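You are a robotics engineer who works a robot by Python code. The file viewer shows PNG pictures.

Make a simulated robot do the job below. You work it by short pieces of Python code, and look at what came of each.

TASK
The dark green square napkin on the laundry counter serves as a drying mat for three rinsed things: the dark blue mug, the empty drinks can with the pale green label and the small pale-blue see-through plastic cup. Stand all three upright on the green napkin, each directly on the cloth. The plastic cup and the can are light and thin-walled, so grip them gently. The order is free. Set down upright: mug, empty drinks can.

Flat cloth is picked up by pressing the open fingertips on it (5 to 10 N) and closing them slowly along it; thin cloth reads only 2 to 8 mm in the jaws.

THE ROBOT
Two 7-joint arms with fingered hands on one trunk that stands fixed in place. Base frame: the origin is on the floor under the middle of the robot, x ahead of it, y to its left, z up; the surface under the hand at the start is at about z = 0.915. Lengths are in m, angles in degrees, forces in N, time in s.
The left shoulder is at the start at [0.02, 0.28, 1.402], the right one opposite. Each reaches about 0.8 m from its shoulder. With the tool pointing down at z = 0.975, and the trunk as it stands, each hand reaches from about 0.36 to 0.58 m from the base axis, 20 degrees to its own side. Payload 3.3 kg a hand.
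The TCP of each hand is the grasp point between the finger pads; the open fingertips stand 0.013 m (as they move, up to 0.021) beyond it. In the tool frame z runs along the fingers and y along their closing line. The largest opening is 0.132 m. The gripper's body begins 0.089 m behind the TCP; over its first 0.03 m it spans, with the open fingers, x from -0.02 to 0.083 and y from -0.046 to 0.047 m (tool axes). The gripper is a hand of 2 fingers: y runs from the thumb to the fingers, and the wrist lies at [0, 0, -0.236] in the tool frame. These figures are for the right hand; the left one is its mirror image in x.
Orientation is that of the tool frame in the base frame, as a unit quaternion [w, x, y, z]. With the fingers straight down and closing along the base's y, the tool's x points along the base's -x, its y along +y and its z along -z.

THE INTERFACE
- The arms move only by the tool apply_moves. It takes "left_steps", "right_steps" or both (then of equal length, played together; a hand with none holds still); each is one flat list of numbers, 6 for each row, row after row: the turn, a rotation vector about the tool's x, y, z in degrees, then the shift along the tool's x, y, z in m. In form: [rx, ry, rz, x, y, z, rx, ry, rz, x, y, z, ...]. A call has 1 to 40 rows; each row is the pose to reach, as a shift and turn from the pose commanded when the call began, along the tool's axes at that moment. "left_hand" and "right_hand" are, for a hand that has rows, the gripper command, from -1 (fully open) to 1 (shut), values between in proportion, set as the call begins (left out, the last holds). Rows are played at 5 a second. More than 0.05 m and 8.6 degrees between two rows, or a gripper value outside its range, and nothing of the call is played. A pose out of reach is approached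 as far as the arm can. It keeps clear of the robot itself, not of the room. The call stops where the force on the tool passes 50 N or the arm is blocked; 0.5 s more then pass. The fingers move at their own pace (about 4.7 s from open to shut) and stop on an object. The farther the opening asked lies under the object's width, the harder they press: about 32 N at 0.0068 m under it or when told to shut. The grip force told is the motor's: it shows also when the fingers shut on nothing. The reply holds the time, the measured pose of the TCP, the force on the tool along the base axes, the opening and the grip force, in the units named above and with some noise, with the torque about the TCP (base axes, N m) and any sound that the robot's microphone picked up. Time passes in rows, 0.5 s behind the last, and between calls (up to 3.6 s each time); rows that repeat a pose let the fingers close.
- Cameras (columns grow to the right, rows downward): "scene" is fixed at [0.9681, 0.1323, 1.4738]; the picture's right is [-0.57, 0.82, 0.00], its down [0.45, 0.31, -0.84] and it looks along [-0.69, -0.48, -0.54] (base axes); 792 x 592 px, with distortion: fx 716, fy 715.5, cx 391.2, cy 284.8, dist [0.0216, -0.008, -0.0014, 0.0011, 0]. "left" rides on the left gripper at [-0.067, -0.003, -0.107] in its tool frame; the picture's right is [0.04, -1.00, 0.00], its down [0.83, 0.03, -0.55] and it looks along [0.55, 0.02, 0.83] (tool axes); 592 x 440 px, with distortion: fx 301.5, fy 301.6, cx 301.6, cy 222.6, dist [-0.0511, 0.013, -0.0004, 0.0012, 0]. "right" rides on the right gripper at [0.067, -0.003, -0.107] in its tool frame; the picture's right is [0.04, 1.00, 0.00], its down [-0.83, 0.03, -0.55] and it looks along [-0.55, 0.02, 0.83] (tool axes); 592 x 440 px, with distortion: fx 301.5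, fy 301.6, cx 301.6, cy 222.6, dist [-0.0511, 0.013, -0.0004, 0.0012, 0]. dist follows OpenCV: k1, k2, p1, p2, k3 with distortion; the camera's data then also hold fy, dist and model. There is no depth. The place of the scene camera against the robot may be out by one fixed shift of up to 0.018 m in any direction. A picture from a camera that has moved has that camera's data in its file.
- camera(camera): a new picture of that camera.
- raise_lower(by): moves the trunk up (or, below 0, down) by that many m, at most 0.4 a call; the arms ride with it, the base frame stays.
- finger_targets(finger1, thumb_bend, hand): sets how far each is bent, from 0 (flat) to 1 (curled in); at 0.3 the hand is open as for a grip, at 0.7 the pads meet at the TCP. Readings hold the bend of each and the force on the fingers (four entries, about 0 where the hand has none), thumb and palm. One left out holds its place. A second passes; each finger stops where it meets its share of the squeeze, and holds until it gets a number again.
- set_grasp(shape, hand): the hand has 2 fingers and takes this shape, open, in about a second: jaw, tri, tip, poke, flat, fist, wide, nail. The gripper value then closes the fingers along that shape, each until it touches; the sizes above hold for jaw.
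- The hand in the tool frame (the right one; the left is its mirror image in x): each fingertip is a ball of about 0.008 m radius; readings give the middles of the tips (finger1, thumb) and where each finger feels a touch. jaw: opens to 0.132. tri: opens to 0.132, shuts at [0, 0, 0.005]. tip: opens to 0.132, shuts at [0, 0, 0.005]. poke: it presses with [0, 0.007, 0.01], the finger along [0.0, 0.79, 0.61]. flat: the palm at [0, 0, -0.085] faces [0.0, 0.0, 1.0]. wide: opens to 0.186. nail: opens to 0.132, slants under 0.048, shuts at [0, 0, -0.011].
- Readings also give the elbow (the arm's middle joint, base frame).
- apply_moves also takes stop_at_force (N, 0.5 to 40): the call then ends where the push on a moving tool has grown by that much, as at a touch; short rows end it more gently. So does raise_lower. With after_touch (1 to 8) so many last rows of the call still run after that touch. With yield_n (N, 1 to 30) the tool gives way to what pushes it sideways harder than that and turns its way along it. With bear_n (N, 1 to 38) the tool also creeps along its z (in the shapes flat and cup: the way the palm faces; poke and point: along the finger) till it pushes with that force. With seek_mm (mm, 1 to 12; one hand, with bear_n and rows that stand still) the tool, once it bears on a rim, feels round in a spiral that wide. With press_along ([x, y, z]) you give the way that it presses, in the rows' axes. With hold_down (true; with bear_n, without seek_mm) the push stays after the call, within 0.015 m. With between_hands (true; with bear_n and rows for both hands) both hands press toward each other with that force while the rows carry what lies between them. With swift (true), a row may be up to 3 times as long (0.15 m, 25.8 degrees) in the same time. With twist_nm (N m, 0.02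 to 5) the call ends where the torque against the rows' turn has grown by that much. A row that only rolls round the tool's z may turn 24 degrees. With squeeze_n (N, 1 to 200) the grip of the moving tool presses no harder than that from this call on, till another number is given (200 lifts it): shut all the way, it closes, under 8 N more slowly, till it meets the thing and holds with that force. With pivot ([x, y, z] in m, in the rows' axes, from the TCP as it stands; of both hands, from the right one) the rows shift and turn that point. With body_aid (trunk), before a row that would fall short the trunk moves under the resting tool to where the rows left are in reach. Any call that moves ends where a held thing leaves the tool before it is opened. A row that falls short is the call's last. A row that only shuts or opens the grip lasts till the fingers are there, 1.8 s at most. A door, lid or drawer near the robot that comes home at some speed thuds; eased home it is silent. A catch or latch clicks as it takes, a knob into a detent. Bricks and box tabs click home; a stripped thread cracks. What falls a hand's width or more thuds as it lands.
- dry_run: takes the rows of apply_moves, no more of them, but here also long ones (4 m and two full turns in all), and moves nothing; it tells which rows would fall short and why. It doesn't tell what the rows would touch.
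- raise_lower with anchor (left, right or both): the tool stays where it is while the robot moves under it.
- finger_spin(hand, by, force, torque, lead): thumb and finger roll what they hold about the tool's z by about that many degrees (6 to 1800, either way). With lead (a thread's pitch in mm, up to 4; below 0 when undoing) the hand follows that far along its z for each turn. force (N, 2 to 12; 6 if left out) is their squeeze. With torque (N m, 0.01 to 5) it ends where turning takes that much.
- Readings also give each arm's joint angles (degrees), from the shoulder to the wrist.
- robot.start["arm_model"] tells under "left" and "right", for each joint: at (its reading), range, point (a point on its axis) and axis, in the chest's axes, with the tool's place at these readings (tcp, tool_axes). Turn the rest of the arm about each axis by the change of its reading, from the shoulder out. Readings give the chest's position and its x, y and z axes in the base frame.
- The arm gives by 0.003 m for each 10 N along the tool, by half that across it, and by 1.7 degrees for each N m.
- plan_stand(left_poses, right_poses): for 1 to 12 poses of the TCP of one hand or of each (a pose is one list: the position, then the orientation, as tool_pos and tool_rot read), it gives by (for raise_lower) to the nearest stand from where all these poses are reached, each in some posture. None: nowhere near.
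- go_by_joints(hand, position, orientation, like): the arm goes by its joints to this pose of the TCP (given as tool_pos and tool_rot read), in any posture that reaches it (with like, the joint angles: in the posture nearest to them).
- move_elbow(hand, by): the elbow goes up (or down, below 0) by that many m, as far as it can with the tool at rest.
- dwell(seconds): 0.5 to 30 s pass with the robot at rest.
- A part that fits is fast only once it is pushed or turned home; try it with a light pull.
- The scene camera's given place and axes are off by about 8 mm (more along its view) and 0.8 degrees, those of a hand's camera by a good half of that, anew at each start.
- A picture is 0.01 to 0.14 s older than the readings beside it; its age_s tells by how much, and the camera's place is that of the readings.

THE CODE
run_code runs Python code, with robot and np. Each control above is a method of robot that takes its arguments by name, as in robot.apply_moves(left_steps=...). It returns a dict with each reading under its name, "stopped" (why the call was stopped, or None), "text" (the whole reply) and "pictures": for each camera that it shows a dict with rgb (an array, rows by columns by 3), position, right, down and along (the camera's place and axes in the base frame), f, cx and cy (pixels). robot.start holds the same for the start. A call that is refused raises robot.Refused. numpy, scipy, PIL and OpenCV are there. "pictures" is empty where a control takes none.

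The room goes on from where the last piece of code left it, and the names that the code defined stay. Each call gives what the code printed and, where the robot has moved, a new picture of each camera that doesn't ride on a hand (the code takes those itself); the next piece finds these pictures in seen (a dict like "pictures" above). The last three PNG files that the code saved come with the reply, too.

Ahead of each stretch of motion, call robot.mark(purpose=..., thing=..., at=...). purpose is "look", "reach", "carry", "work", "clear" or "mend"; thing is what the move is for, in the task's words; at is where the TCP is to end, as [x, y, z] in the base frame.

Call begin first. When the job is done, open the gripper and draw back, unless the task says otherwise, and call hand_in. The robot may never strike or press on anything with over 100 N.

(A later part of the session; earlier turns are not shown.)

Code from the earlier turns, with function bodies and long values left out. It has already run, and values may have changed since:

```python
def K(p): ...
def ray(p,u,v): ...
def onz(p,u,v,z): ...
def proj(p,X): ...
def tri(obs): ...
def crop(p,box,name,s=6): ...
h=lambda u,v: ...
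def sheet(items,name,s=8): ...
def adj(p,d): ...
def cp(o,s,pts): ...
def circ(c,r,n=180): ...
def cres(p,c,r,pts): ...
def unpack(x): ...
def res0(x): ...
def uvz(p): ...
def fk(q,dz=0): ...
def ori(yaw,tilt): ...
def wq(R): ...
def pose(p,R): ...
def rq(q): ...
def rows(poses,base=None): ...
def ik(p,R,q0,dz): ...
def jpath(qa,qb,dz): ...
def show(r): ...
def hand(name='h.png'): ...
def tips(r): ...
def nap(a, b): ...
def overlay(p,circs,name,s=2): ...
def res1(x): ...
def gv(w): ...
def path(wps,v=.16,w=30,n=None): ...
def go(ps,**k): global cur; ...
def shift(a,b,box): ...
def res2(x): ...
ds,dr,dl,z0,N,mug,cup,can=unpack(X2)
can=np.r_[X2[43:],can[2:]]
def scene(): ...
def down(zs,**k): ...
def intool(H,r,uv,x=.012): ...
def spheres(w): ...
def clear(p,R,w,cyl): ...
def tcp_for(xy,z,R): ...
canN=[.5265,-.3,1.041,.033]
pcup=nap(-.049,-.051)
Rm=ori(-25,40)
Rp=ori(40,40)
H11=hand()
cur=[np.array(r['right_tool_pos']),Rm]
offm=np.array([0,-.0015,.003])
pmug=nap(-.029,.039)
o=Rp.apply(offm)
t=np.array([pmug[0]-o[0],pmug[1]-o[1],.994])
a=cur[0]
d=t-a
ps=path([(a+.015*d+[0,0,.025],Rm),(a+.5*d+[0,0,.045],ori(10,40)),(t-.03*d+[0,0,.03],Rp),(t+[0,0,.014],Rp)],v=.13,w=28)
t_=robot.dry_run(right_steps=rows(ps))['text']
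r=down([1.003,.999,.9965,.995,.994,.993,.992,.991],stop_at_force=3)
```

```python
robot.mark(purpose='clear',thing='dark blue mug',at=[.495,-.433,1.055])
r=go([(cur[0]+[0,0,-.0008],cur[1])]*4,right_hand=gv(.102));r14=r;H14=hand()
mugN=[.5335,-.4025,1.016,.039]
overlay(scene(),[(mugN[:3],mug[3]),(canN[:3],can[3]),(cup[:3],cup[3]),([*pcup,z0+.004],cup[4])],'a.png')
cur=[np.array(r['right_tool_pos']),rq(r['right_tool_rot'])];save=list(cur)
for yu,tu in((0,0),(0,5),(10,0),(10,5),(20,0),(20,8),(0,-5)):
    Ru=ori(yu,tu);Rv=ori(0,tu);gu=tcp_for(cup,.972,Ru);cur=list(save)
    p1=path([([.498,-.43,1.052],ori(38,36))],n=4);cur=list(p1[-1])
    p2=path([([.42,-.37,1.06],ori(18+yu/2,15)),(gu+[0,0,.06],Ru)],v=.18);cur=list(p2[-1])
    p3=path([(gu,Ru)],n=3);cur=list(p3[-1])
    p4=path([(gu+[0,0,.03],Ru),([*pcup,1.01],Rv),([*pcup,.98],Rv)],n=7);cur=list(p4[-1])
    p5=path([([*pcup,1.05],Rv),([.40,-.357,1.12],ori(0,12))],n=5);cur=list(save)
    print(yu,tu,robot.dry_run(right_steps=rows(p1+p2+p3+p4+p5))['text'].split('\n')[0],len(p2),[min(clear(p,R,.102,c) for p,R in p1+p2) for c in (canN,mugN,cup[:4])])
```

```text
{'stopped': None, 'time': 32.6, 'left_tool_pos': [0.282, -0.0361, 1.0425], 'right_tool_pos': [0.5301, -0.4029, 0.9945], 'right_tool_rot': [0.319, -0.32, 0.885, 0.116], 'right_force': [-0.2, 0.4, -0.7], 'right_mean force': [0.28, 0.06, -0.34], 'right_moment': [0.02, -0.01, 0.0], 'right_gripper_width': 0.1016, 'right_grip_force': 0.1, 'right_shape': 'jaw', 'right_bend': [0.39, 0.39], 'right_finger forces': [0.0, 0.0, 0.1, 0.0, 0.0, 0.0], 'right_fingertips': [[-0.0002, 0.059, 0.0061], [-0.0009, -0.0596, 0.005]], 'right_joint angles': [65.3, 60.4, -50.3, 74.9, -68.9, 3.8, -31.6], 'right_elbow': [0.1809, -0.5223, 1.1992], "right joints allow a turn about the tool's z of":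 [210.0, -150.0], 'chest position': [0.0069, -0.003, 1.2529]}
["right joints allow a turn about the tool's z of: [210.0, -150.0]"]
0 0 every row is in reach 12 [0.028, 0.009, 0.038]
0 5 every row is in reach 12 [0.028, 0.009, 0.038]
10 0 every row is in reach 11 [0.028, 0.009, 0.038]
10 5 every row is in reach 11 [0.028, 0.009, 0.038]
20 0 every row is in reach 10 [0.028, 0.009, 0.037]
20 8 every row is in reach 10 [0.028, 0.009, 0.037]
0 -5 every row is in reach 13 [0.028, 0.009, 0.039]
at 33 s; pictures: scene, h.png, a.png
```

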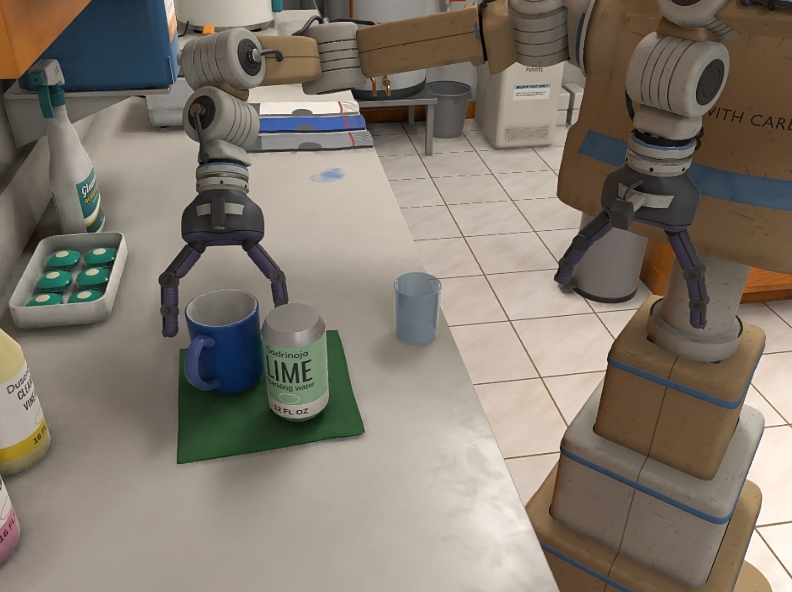

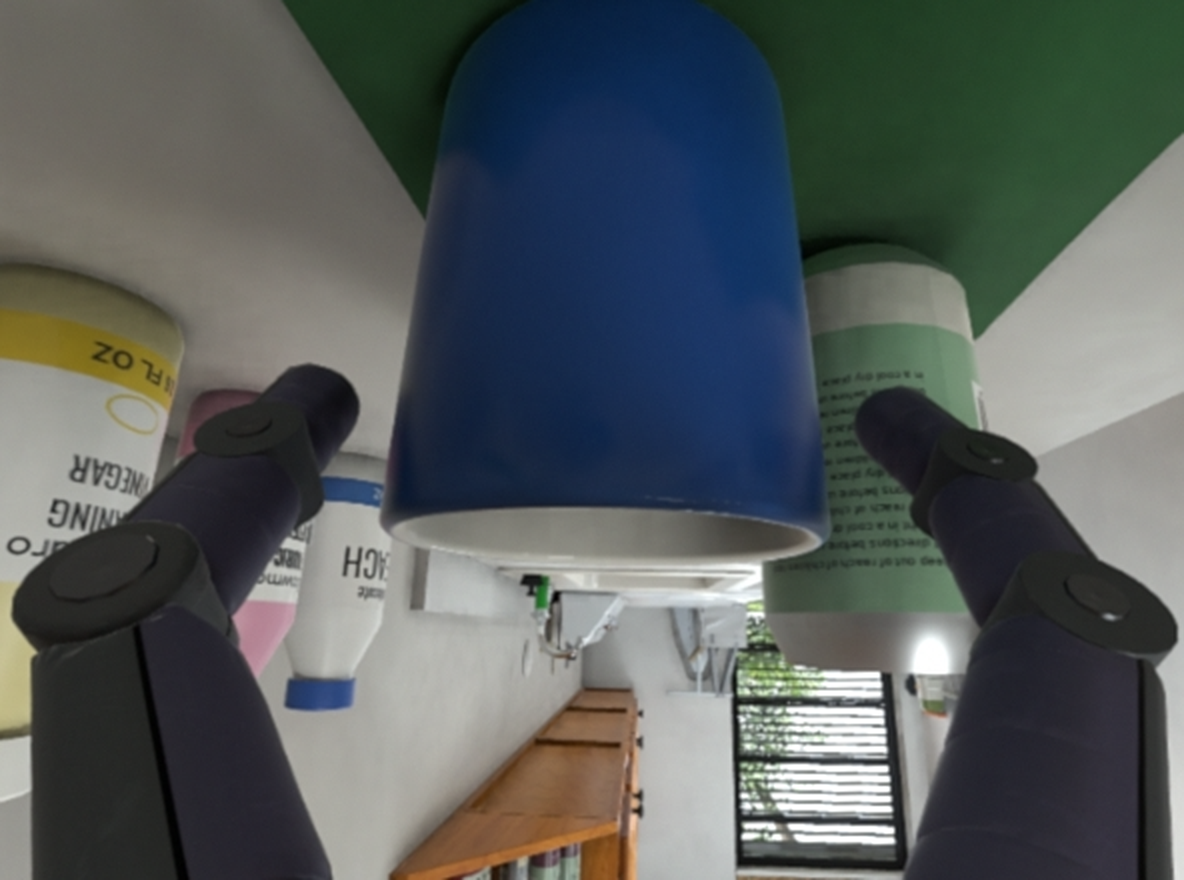

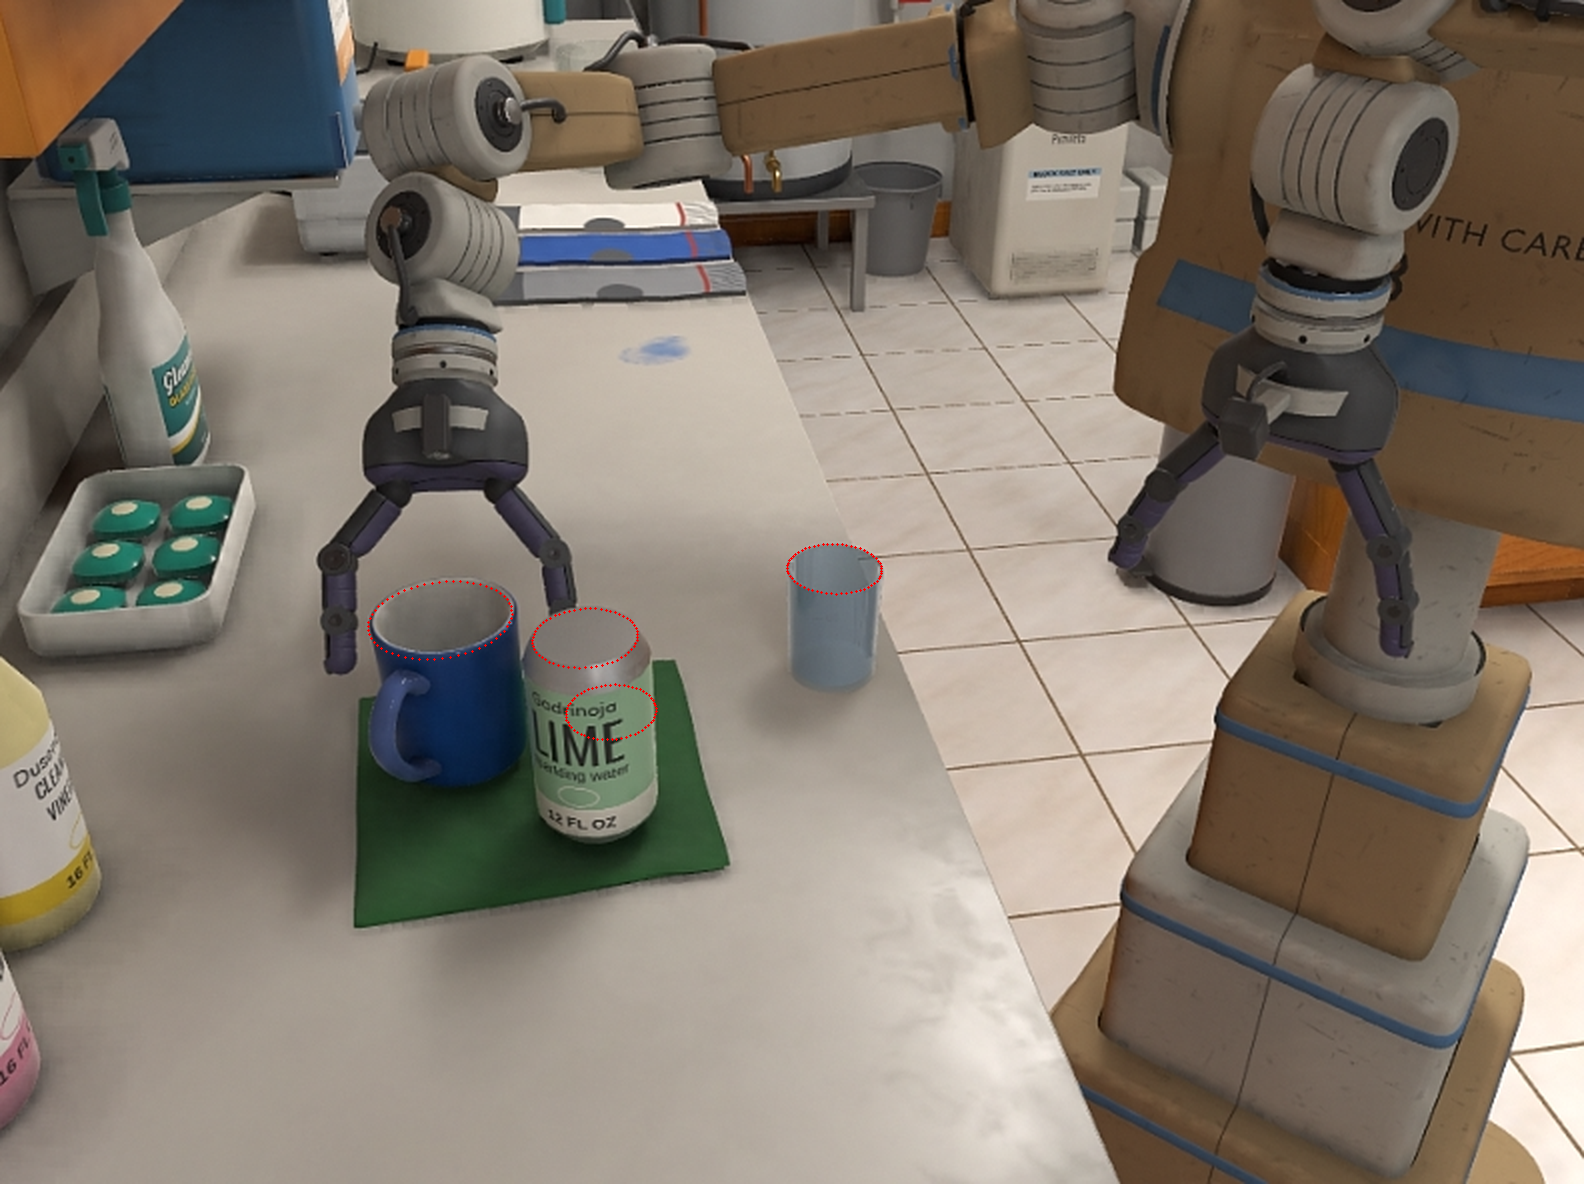

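```python
Ru=ori(10,4);Rv=ori(0,4);gu=tcp_for(cup,.972,Ru);cur=list(save)
r=go(path([([.498,-.43,1.052],ori(38,36))],n=4))
robot.mark(purpose='reach',thing='small pale-blue plastic cup',at=gu.tolist())
p2=path([([.42,-.37,1.06],ori(23,16)),(gu+[0,0,.06],Ru)],v=.18)
t_=robot.dry_run(right_steps=rows(p2+[(gu,Ru)]))['text'];print(t_)
if t_.startswith('every'):
    r=go(p2,right_hand=gv(.088));r15=r
    H15=hand();overlay(adj(H15,dr),[(cup[:3],cup[3]),([cup[0],cup[1],z0],cup[4]),([*pcup,z0+.005],cup[4]),(mugN[:3],mug[3]),(canN[:3],can[3])],'h.png')
```

```text
{'stopped': None, 'time': 33.9, 'left_tool_pos': [0.2821, -0.0361, 1.0424], 'right_tool_pos': [0.4995, -0.4294, 1.0532], 'right_tool_rot': [0.295, -0.31, 0.898, 0.101], 'right_force': [0.5, 0.5, -0.2], 'right_moment': [0.02, 0.0, 0.0], 'right_gripper_width': 0.1016, 'right_grip_force': 0.1, 'right_shape': 'jaw', 'right_bend': [0.39, 0.39], 'right_finger forces': [0.0, 0.1, 0.1, 0.1, 0.0, 0.1], 'right_fingertips': [[-0.0002, 0.059, 0.0061], [-0.0009, -0.0596, 0.005]], 'right_joint angles': [79.9, 67.2, -59.4, 81.2, -76.6, 7.6, -23.9], 'right_elbow': [0.154, -0.5398, 1.2415], "right joints allow a turn about the tool's z of": [200.0, -150.0], 'chest position': [0.0077, -0.0042, 1.252]}
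["right joints allow a turn about the tool's z of: [200.0, -150.0]"]
every row is in reach
right fingertips at the last pose, as now bent (base frame): [[0.315, -0.22, 0.971], [0.336, -0.337, 0.971]]
{'stopped': None, 'time': 36.5, 'left_tool_pos': [0.282, -0.0359, 1.0424], 'right_tool_pos': [0.3257, -0.2792, 1.0363], 'right_tool_rot': [0.038, -0.089, 0.995, 0.003], 'right_force': [0.4, -0.3, 0.1], 'right_moment': [0.0, 0.0, 0.01], 'right_gripper_width': 0.0884, 'right_grip_force': 0.1, 'right_shape': 'jaw', 'right_bend': [0.43, 0.43], 'right_finger forces': [0.0, 0.0, 0.0, 0.0, 0.0, 0.0], 'right_fingertips': [[0.0006, 0.0515, 0.0051], [-0.0001, -0.0525, 0.0046]], 'right_joint angles': [129.9, 42.7, -118.6, 130.6, -70.3, 16.5, 74.2], 'right_elbow': [0.2121, -0.4598, 1.3879], "right joints allow a turn about the tool's z of": [100.0, -240.0], 'chest position': [0.0075, -0.0015, 1.2525]}
["right joints allow a turn about the tool's z of: [100.0, -240.0]"]
at 37 s; pictures: scene, h.png
```

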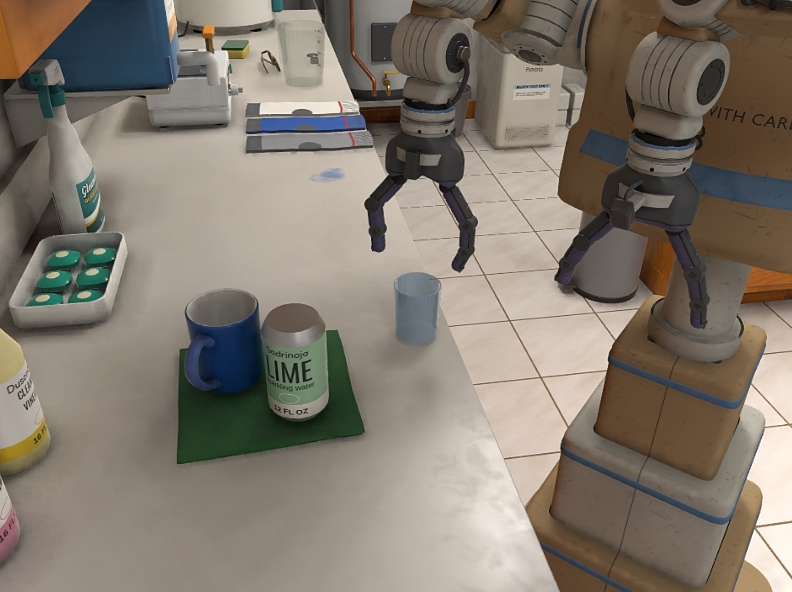

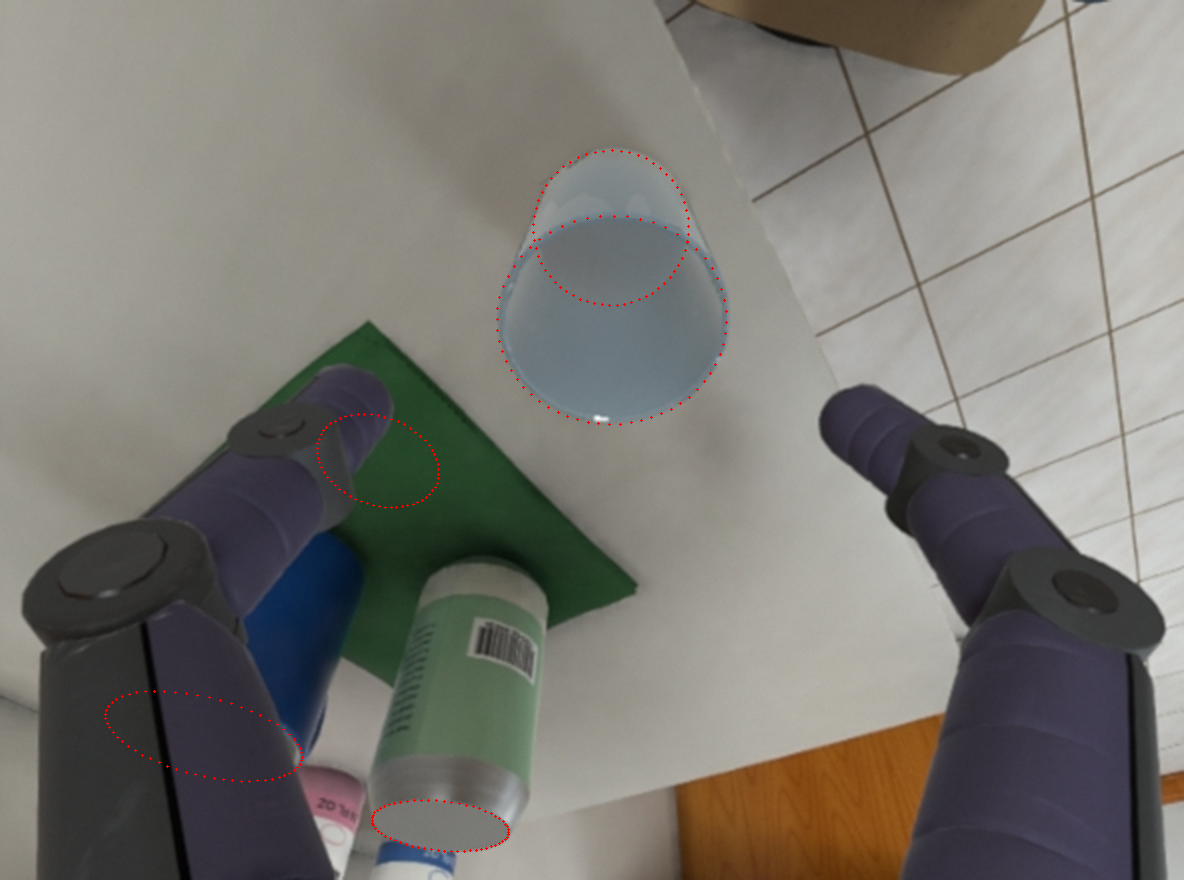

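```python
cur=[np.array(r['right_tool_pos']),rq(r['right_tool_rot'])]
r=go(path([(gu,Ru)],n=5),right_hand=gv(.078),squeeze_n=8);r16=r
H16=hand();overlay(adj(H16,dr),[(cup[:3],cup[3]),([cup[0],cup[1],z0],cup[4])],'h.png');print(tips(r).mean(0),cup)
```

```text
{'stopped': None, 'time': 38.1, 'left_tool_pos': [0.2819, -0.036, 1.0425], 'right_tool_pos': [0.3248, -0.275, 0.9756], 'right_tool_rot': [0.035, -0.087, 0.996, 0.003], 'right_force': [0.5, 0.1, 0.2], 'right_moment': [-0.03, -0.02, 0.01], 'right_gripper_width': 0.0782, 'right_grip_force': 0.0, 'right_shape': 'jaw', 'right_bend': [0.46, 0.47], 'right_finger forces': [0.0, 0.0, 0.0, 0.0, 0.0, 0.0], 'right_fingertips': [[-0.0005, 0.0465, 0.0051], [-0.0001, -0.0483, 0.0037]], 'right_joint angles': [119.5, 41.6, -121.3, 130.0, -66.9, 5.1, 74.5], 'right_elbow': [0.2334, -0.4573, 1.3533], "right joints allow a turn about the tool's z of": [100.0, -240.0], 'chest position': [0.0075, -0.0018, 1.2525]}
["right joints allow a turn about the tool's z of: [100.0, -240.0]"]
[ 0.3256 -0.2758  0.9712] [ 0.326  -0.277   0.991   0.0294  0.0276]
at 38 s; pictures: scene, h.png
```

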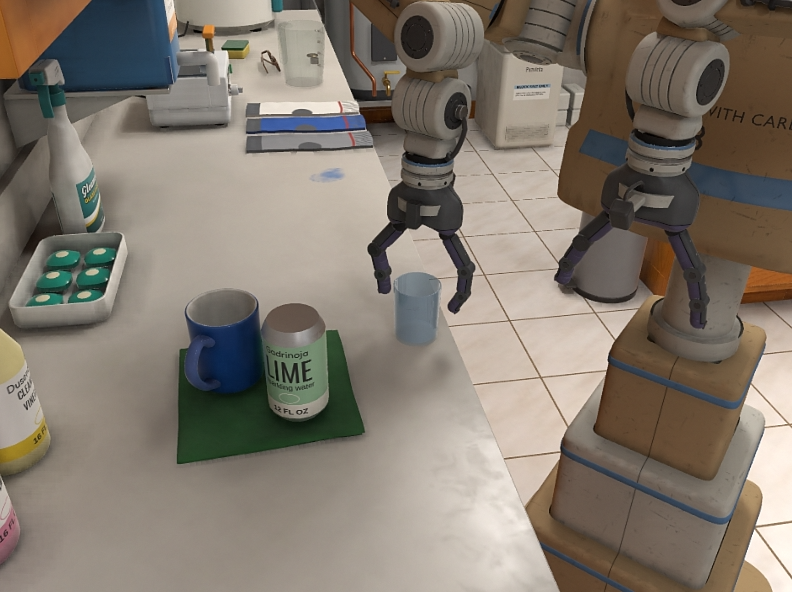

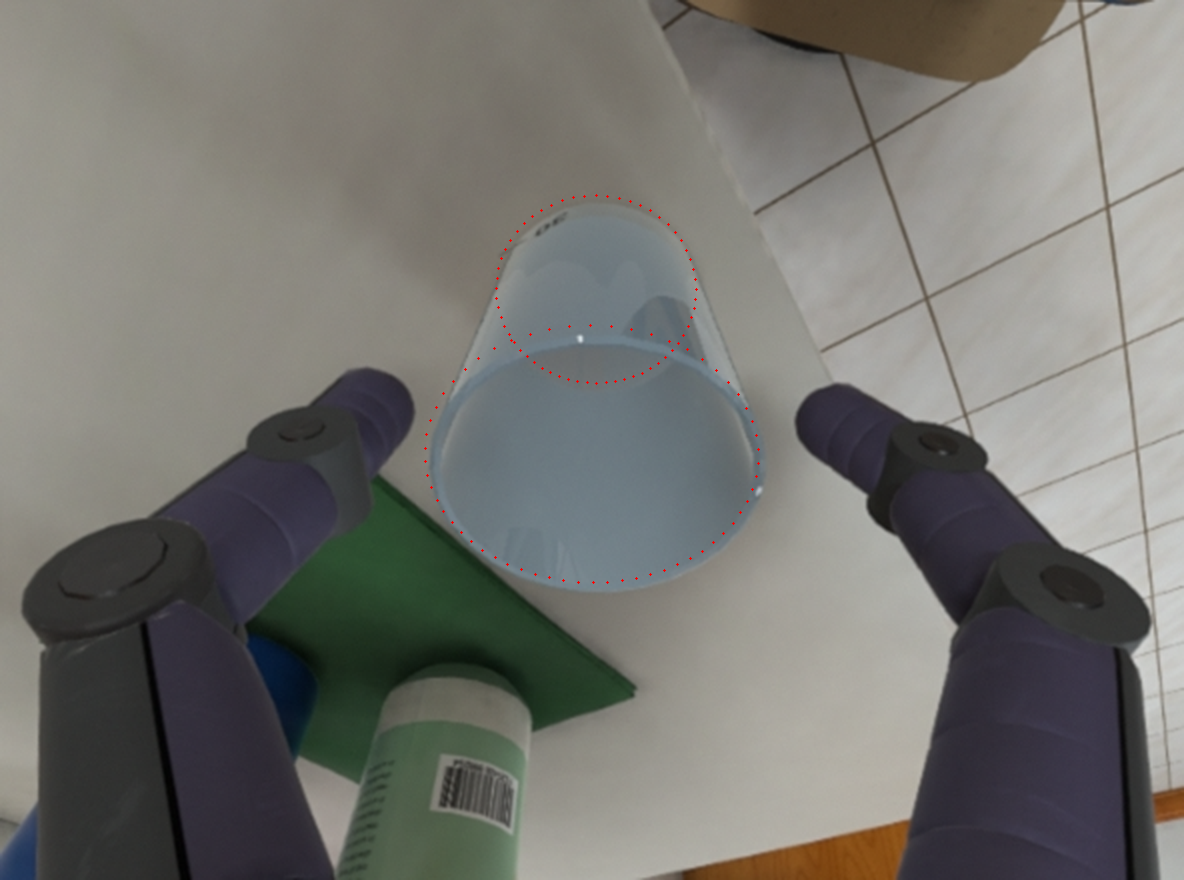

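```python
cur=[np.array(r['right_tool_pos']),Ru]
r=go([(cur[0]+[.0018,-.0008,0],Ru)]*8,right_hand=1,squeeze_n=3);r17=r
H17=hand();overlay(adj(H17,dr),[(cup[:3],cup[3]),([cup[0],cup[1],z0],cup[4])],'h.png');print(tips(r).mean(0),cup)
```

```text
{'stopped': None, 'time': 39.8, 'left_tool_pos': [0.282, -0.036, 1.0425], 'right_tool_pos': [0.3259, -0.2759, 0.9753], 'right_tool_rot': [0.035, -0.087, 0.996, 0.003], 'right_force': [0.3, 0.8, 0.4], 'right_mean force': [-0.12, -0.09, 0.16], 'right_moment': [0.02, -0.02, -0.03], 'right_gripper_width': 0.0549, 'right_grip_force': 2.6, 'right_shape': 'jaw', 'right_bend': [0.54, 0.53], 'right_finger forces': [2.5, 0.0, 0.0, 0.0, 2.4, 0.1], 'right_fingertips': [[0.0001, 0.0346, 0.0054], [0.0004, -0.0353, 0.0043]], 'right_touch': [[0.0012, 0.0293, 0.0051], [-0.0008, -0.0292, 0.0041]], 'right_joint angles': [119.3, 41.6, -121.3, 129.4, -66.8, 5.1, 74.0], 'right_elbow': [0.2334, -0.4573, 1.3533], "right joints allow a turn about the tool's z of": [100.0, -240.0], 'chest position': [0.0076, -0.0019, 1.2525]}
["right joints allow a turn about the tool's z of: [100.0, -240.0]"]
[ 0.3261 -0.2762  0.9704] [ 0.326  -0.277   0.991   0.0294  0.0276]
at 40 s; pictures: scene, h.png
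```

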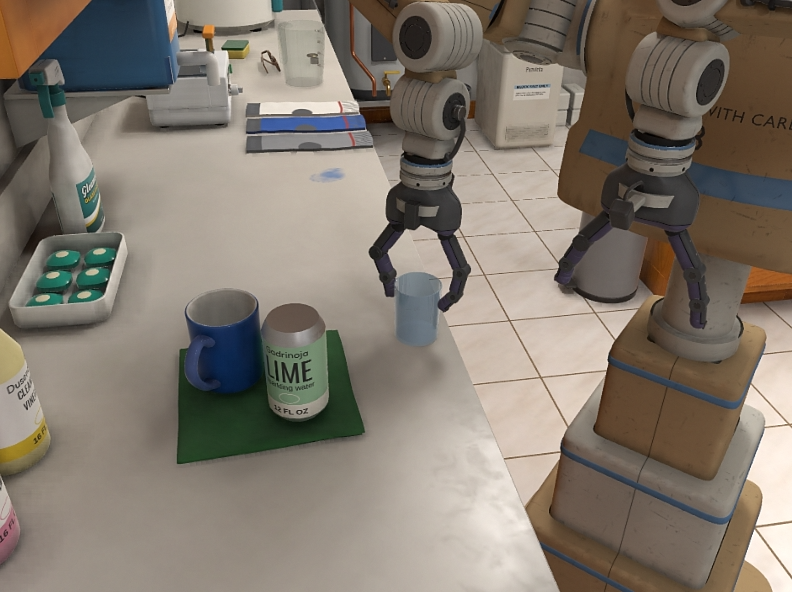

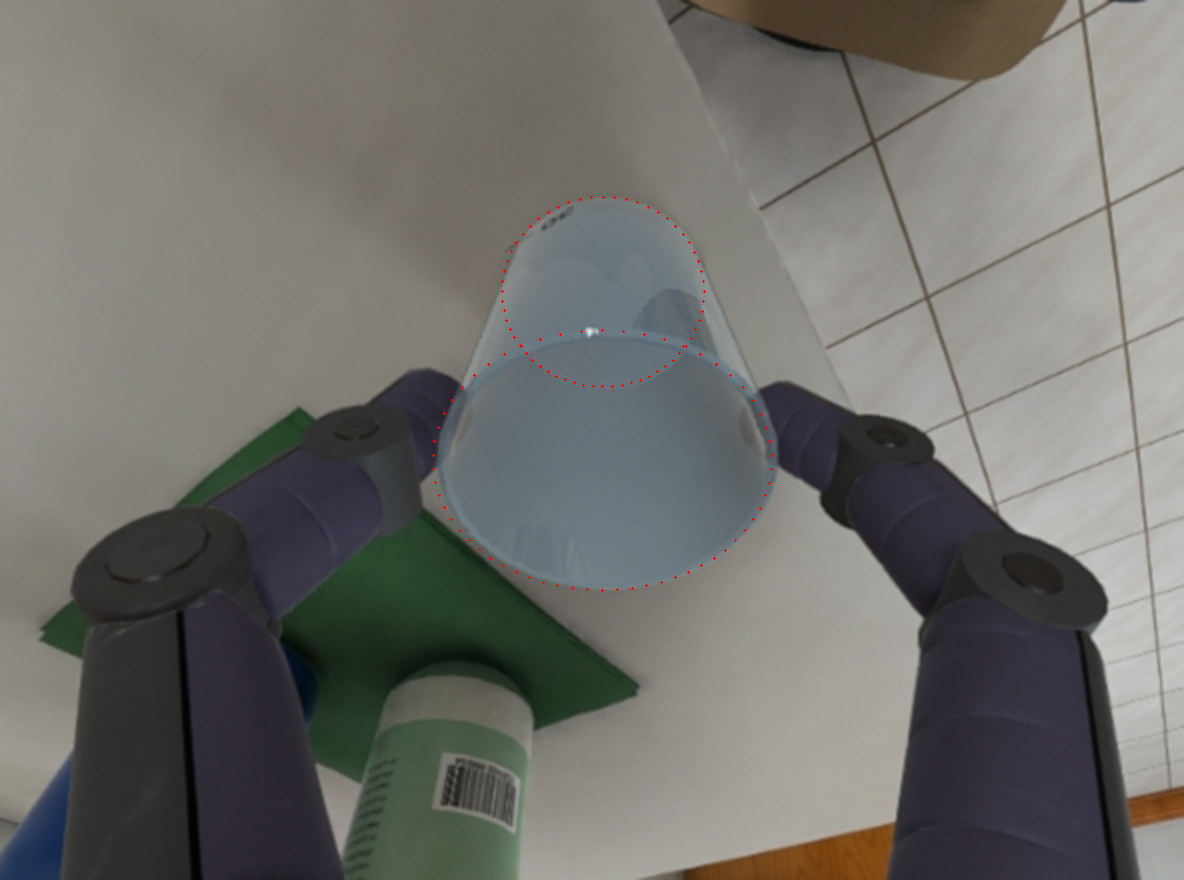

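```python
cur=[np.array(r['right_tool_pos']),Ru]
pcup=nap(-.048,-.049);t=np.array([pcup[0]-.0003,pcup[1],.980]);print(pcup,np.linalg.norm(pcup-mugN[:2])-.068,np.linalg.norm(pcup-canN[:2])-.063)
robot.mark(purpose='carry',thing='small pale-blue plastic cup',at=t.tolist())
a=cur[0];d=t-a;d[2]=0
ps=path([(a+.03*d+[0,0,.022],Ru),(a+.5*d+[0,0,.04],ori(5,4)),(t-.04*d+[0,0,.026],Rv),(t+[0,0,.012],Rv)],v=.11)
t_=robot.dry_run(right_steps=rows(ps+[(t,Rv)]))['text'];print(t_,[min(clear(p,R,.08,c) for p,R in ps+[(t,Rv)]) for c in(canN,mugN)])
if t_.startswith('every'):
    r=go(ps);r18=r;H18=hand();c=np.array(r['right_tool_pos']);dzz=c[2]-.9753
    overlay(adj(H18,dr),[([c[0],c[1],cup[2]+dzz],cup[3]),([c[0],c[1],z0+.005],cup[4])],'h.png')
```

```text
[ 0.452  -0.3581] 0.024784392564965674 0.031447500557179736
every row is in reach
right fingertips at the last pose, as now bent (base frame): [[0.452, -0.324, 0.976], [0.452, -0.395, 0.977]] [0.031, 0.032]
{'stopped': None, 'time': 42.6, 'left_tool_pos': [0.2819, -0.036, 1.0425], 'right_tool_pos': [0.4523, -0.3598, 0.9928], 'right_tool_rot': [0.034, 0.001, 0.999, 0.0], 'right_force': [0.2, -0.1, -0.4], 'right_moment': [0.0, 0.0, -0.01], 'right_gripper_width': 0.0549, 'right_grip_force': 2.6, 'right_shape': 'jaw', 'right_bend': [0.54, 0.53], 'right_finger forces': [2.4, 0.0, 0.0, 0.0, 2.3, 0.0], 'right_fingertips': [[0.0001, 0.0346, 0.0054], [0.0004, -0.0353, 0.0043]], 'right_touch': [[0.0004, 0.028, 0.0051], [-0.0007, -0.0292, 0.0038]], 'right_joint angles': [117.4, 38.5, -126.9, 88.4, -68.2, 18.0, 47.7], 'right_elbow': [0.2478, -0.4445, 1.3473], "right joints allow a turn about the tool's z of": [130.0, -220.0], 'chest position': [0.007, -0.0026, 1.2532]}
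["right joints allow a turn about the tool's z of: [130.0, -220.0]"]
at 43 s; pictures: scene, h.png
```

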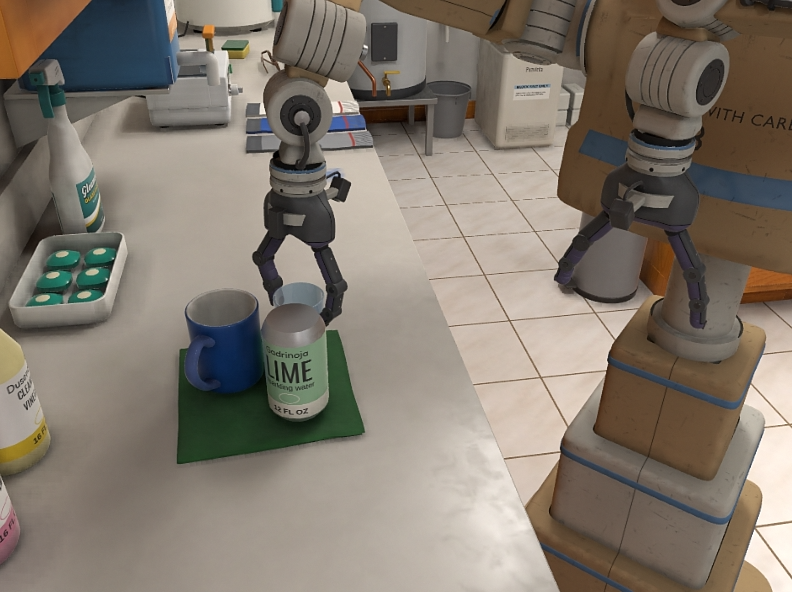

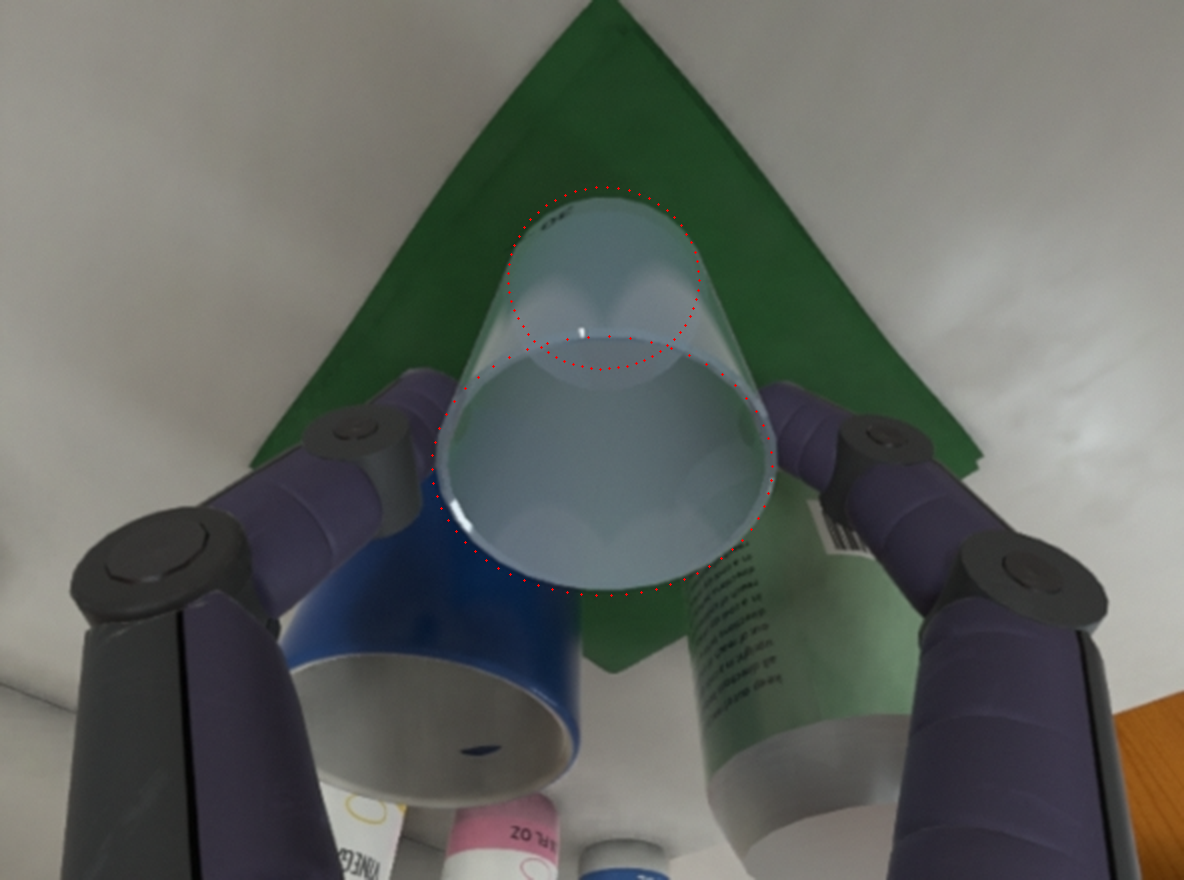

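```python
cur=[np.array(r['right_tool_pos']),Rv]
r=down([.989,.9855,.983,.9818,.9808,.980,.9792,.9785],stop_at_force=1.2);H19=hand();r19=r
```

```text
resync
{'stopped': "stopped in row 6 (right hand): the force on the tool changed by as much as was asked; the commanded pose now lies on the row's line, as far along as the tool got", 'time': 44.2, 'left_tool_pos': [0.282, -0.0361, 1.0425], 'right_tool_pos': [0.4526, -0.3575, 0.9817], 'right_tool_rot': [0.034, 0.001, 0.999, 0.001], 'right_force': [-0.2, -0.4, 0.2], 'right_moment': [0.0, 0.0, 0.03], 'right_gripper_width': 0.0549, 'right_grip_force': 2.8, 'right_shape': 'jaw', 'right_bend': [0.54, 0.53], 'right_finger forces': [2.6, 0.0, 0.0, 0.0, 2.5, 0.0], 'right_fingertips': [[0.0001, 0.0346, 0.0054], [0.0004, -0.0353, 0.0043]], 'right_touch': [[0.0016, 0.0279, 0.0048], [-0.0009, -0.0291, 0.0036]], 'right_joint angles': [115.9, 38.6, -126.9, 88.4, -67.1, 16.9, 47.9], 'right_elbow': [0.2448, -0.4444, 1.3409], "right joints allow a turn about the tool's z of": [130.0, -220.0], 'chest position': [0.0068, -0.0026, 1.2532]}
["right joints allow a turn about the tool's z of: [130.0, -220.0]", "stopped in row 6 (right hand): the force on the tool changed by as much as was asked; the commanded pose now lies on the row's line, as far along as the tool got"]
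at 44 s; pictures: scene, h.png
```

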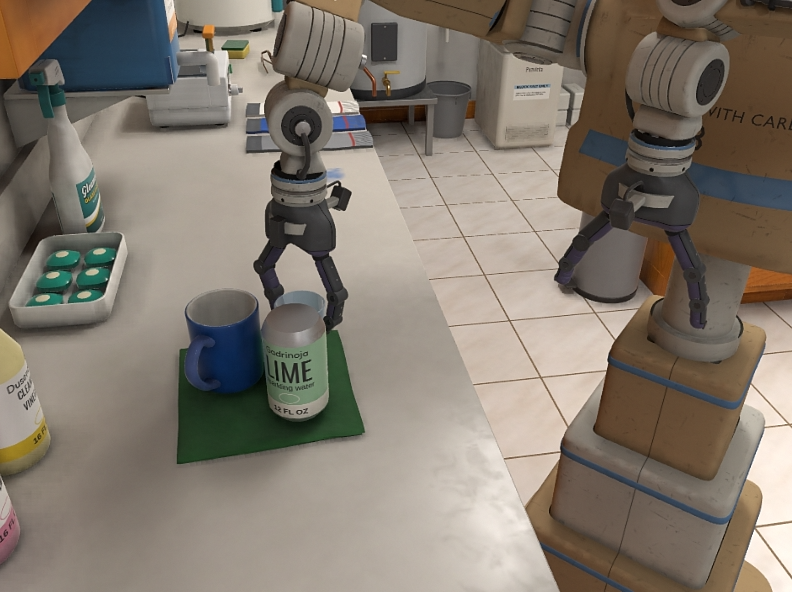

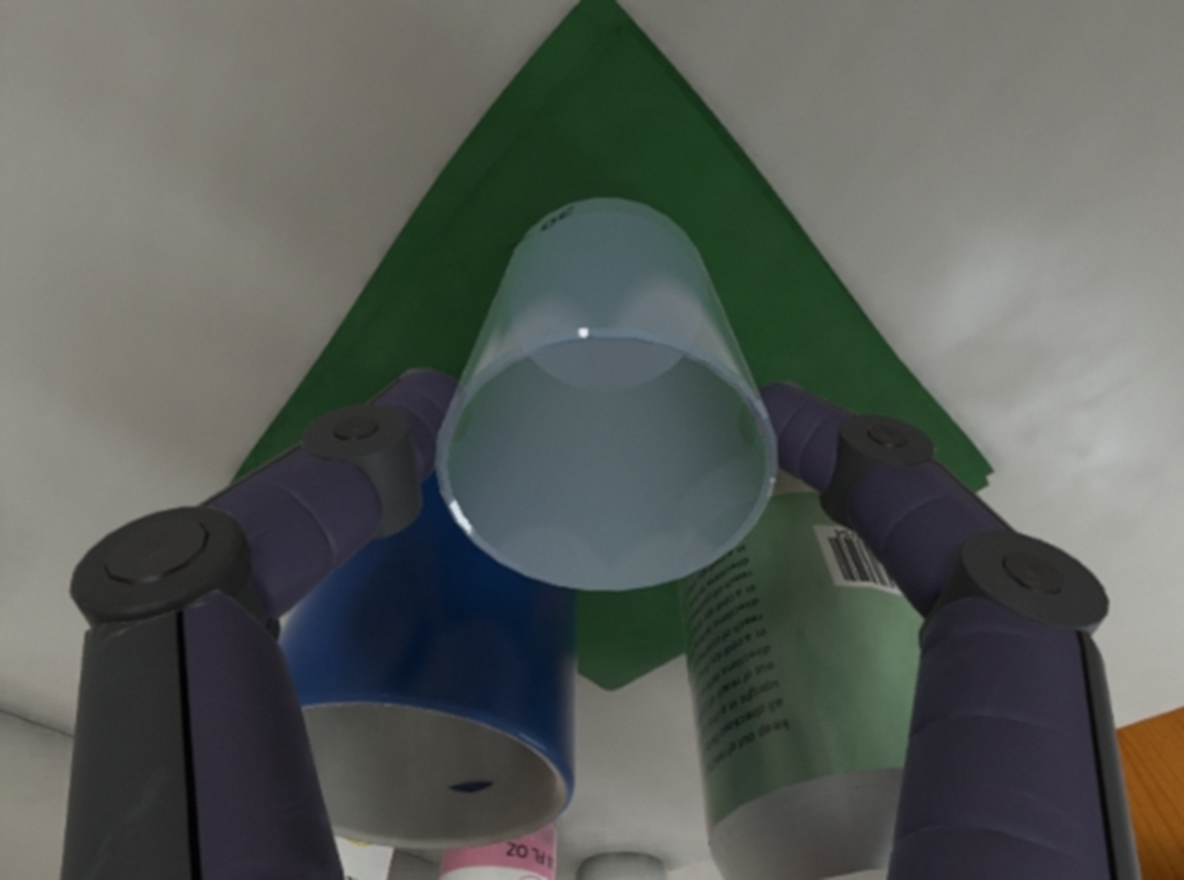

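```python
end=[.385,-.36,1.12]
robot.mark(purpose='clear',thing='small pale-blue plastic cup',at=end)
r=go([tuple(cur)],right_hand=gv(.088))
ps=path([([.449,-.3577,1.04],Rv),(end,Rv)],v=.14)
t_=robot.dry_run(right_steps=rows(ps))['text'];print(t_)
if r['right_gripper_width']>.08 and t_.startswith('every'):
    r=go(ps,right_hand=-1)
cupN=[.4528,-.3577,.997]
H20=hand();overlay(adj(H20,dr),[(cupN,cup[3]),([*cupN[:2],z0+.006],cup[4]),(mugN[:3],mug[3]),(canN[:3],can[3])],'h.png')
crop(scene(),(150,260,400,480),'a.png',4)
```

```text
{'stopped': None, 'time': 45.6, 'left_tool_pos': [0.282, -0.0361, 1.0425], 'right_tool_pos': [0.4521, -0.3575, 0.982], 'right_tool_rot': [0.034, 0.001, 0.999, 0.001], 'right_force': [0.6, 0.1, 0.3], 'right_mean force': [0.27, 0.02, 0.21], 'right_moment': [0.04, -0.02, 0.01], 'right_gripper_width': 0.0853, 'right_grip_force': 0.2, 'right_shape': 'jaw', 'right_bend': [0.43, 0.45], 'right_finger forces': [0.1, 0.0, 0.0, 0.0, 0.0, 0.0], 'right_fingertips': [[0.0001, 0.0524, 0.0047], [0.0005, -0.0533, 0.0048]], 'right_joint angles': [116.0, 38.8, -126.8, 88.6, -67.2, 16.8, 48.0], 'right_elbow': [0.2503, -0.447, 1.3419], "right joints allow a turn about the tool's z of": [130.0, -220.0], 'chest position': [0.007, -0.0027, 1.2532]}
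["right joints allow a turn about the tool's z of: [130.0, -220.0]"]
every row is in reach
right fingertips at the last pose, as now bent (base frame): [[0.385, -0.309, 1.115], [0.385, -0.414, 1.115]]
{'stopped': None, 'time': 47.7, 'left_tool_pos': [0.282, -0.0361, 1.0424], 'right_tool_pos': [0.385, -0.3609, 1.121], 'right_tool_rot': [0.034, 0.0, 0.999, 0.001], 'right_force': [-0.2, 0.4, 0.0], 'right_moment': [0.03, -0.01, -0.01], 'right_gripper_width': 0.1313, 'right_grip_force': 0.1, 'right_shape': 'jaw', 'right_bend': [0.3, 0.31], 'right_finger forces': [0.0, 0.1, 0.1, 0.0, 0.0, 0.0], 'right_fingertips': [[0.0002, 0.0737, 0.0051], [0.0002, -0.0749, 0.0039]], 'right_joint angles': [143.4, 42.8, -129.9, 104.2, -78.7, 31.6, 52.3], 'right_elbow': [0.1753, -0.4606, 1.4223], "right joints allow a turn about the tool's z of": [120.0, -220.0], 'chest position': [0.0067, -0.0022, 1.2538]}
["right joints allow a turn about the tool's z of: [120.0, -220.0]"]
at 48 s; pictures: scene, h.png, a.png
```

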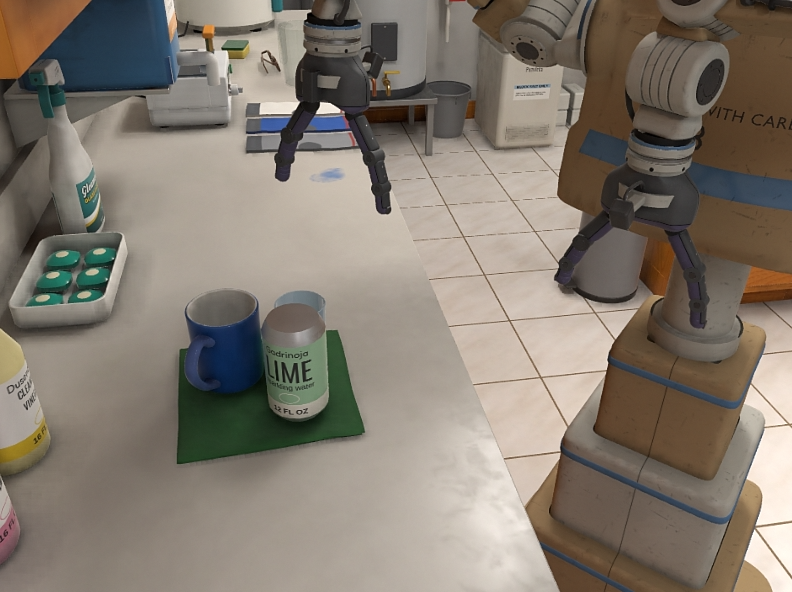

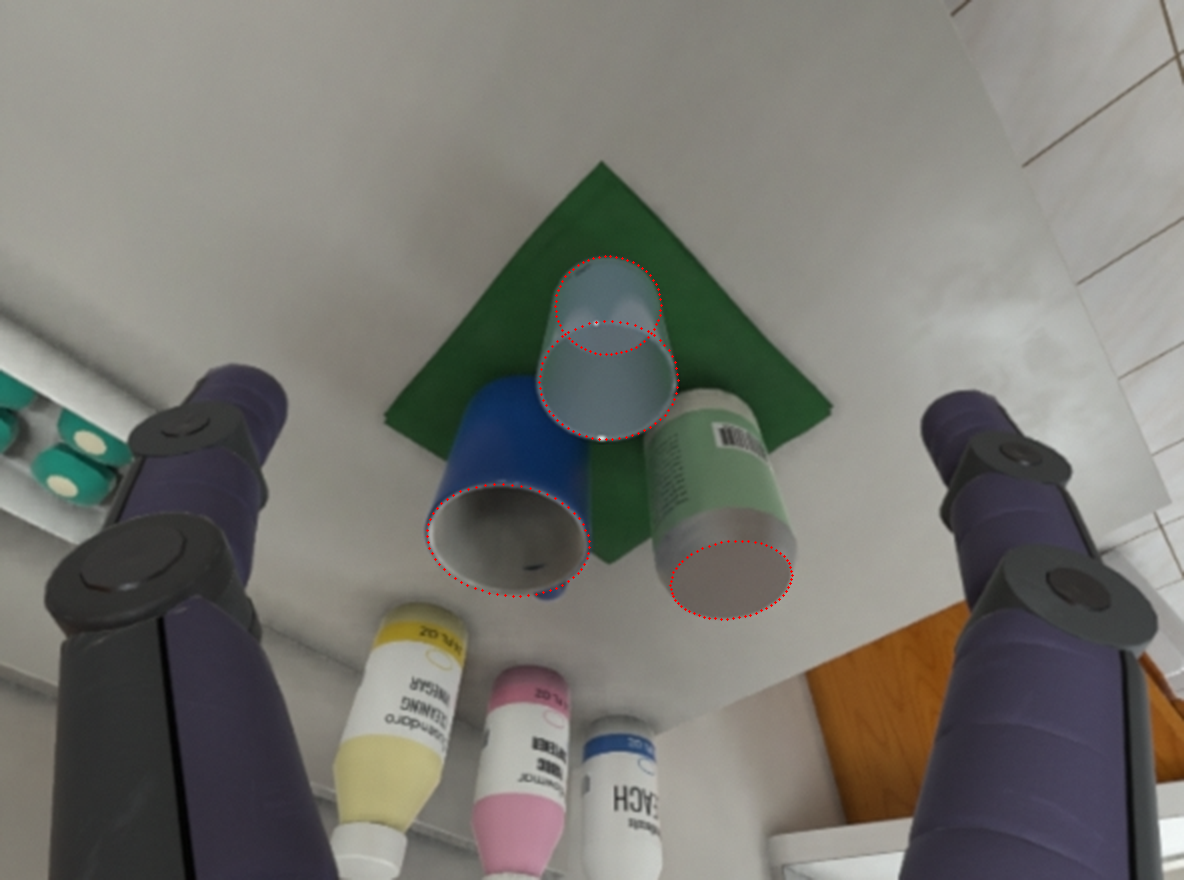

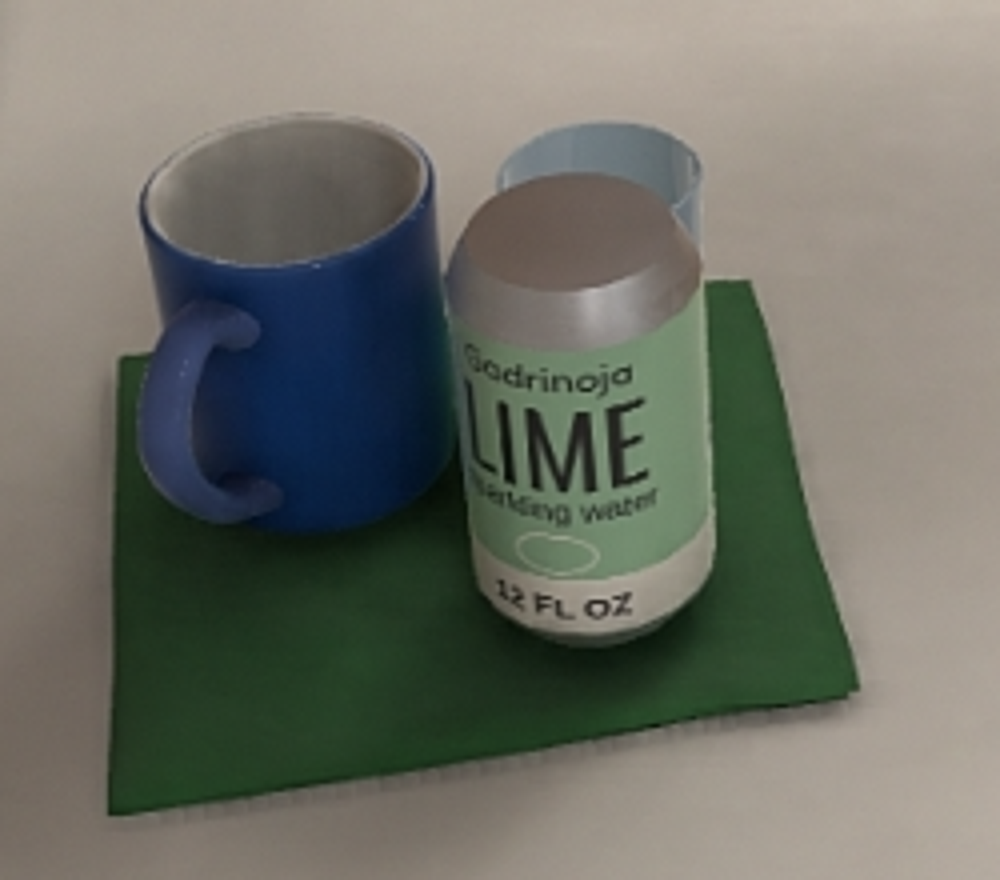

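Request:
hand_in()

```text
Handed in.
```

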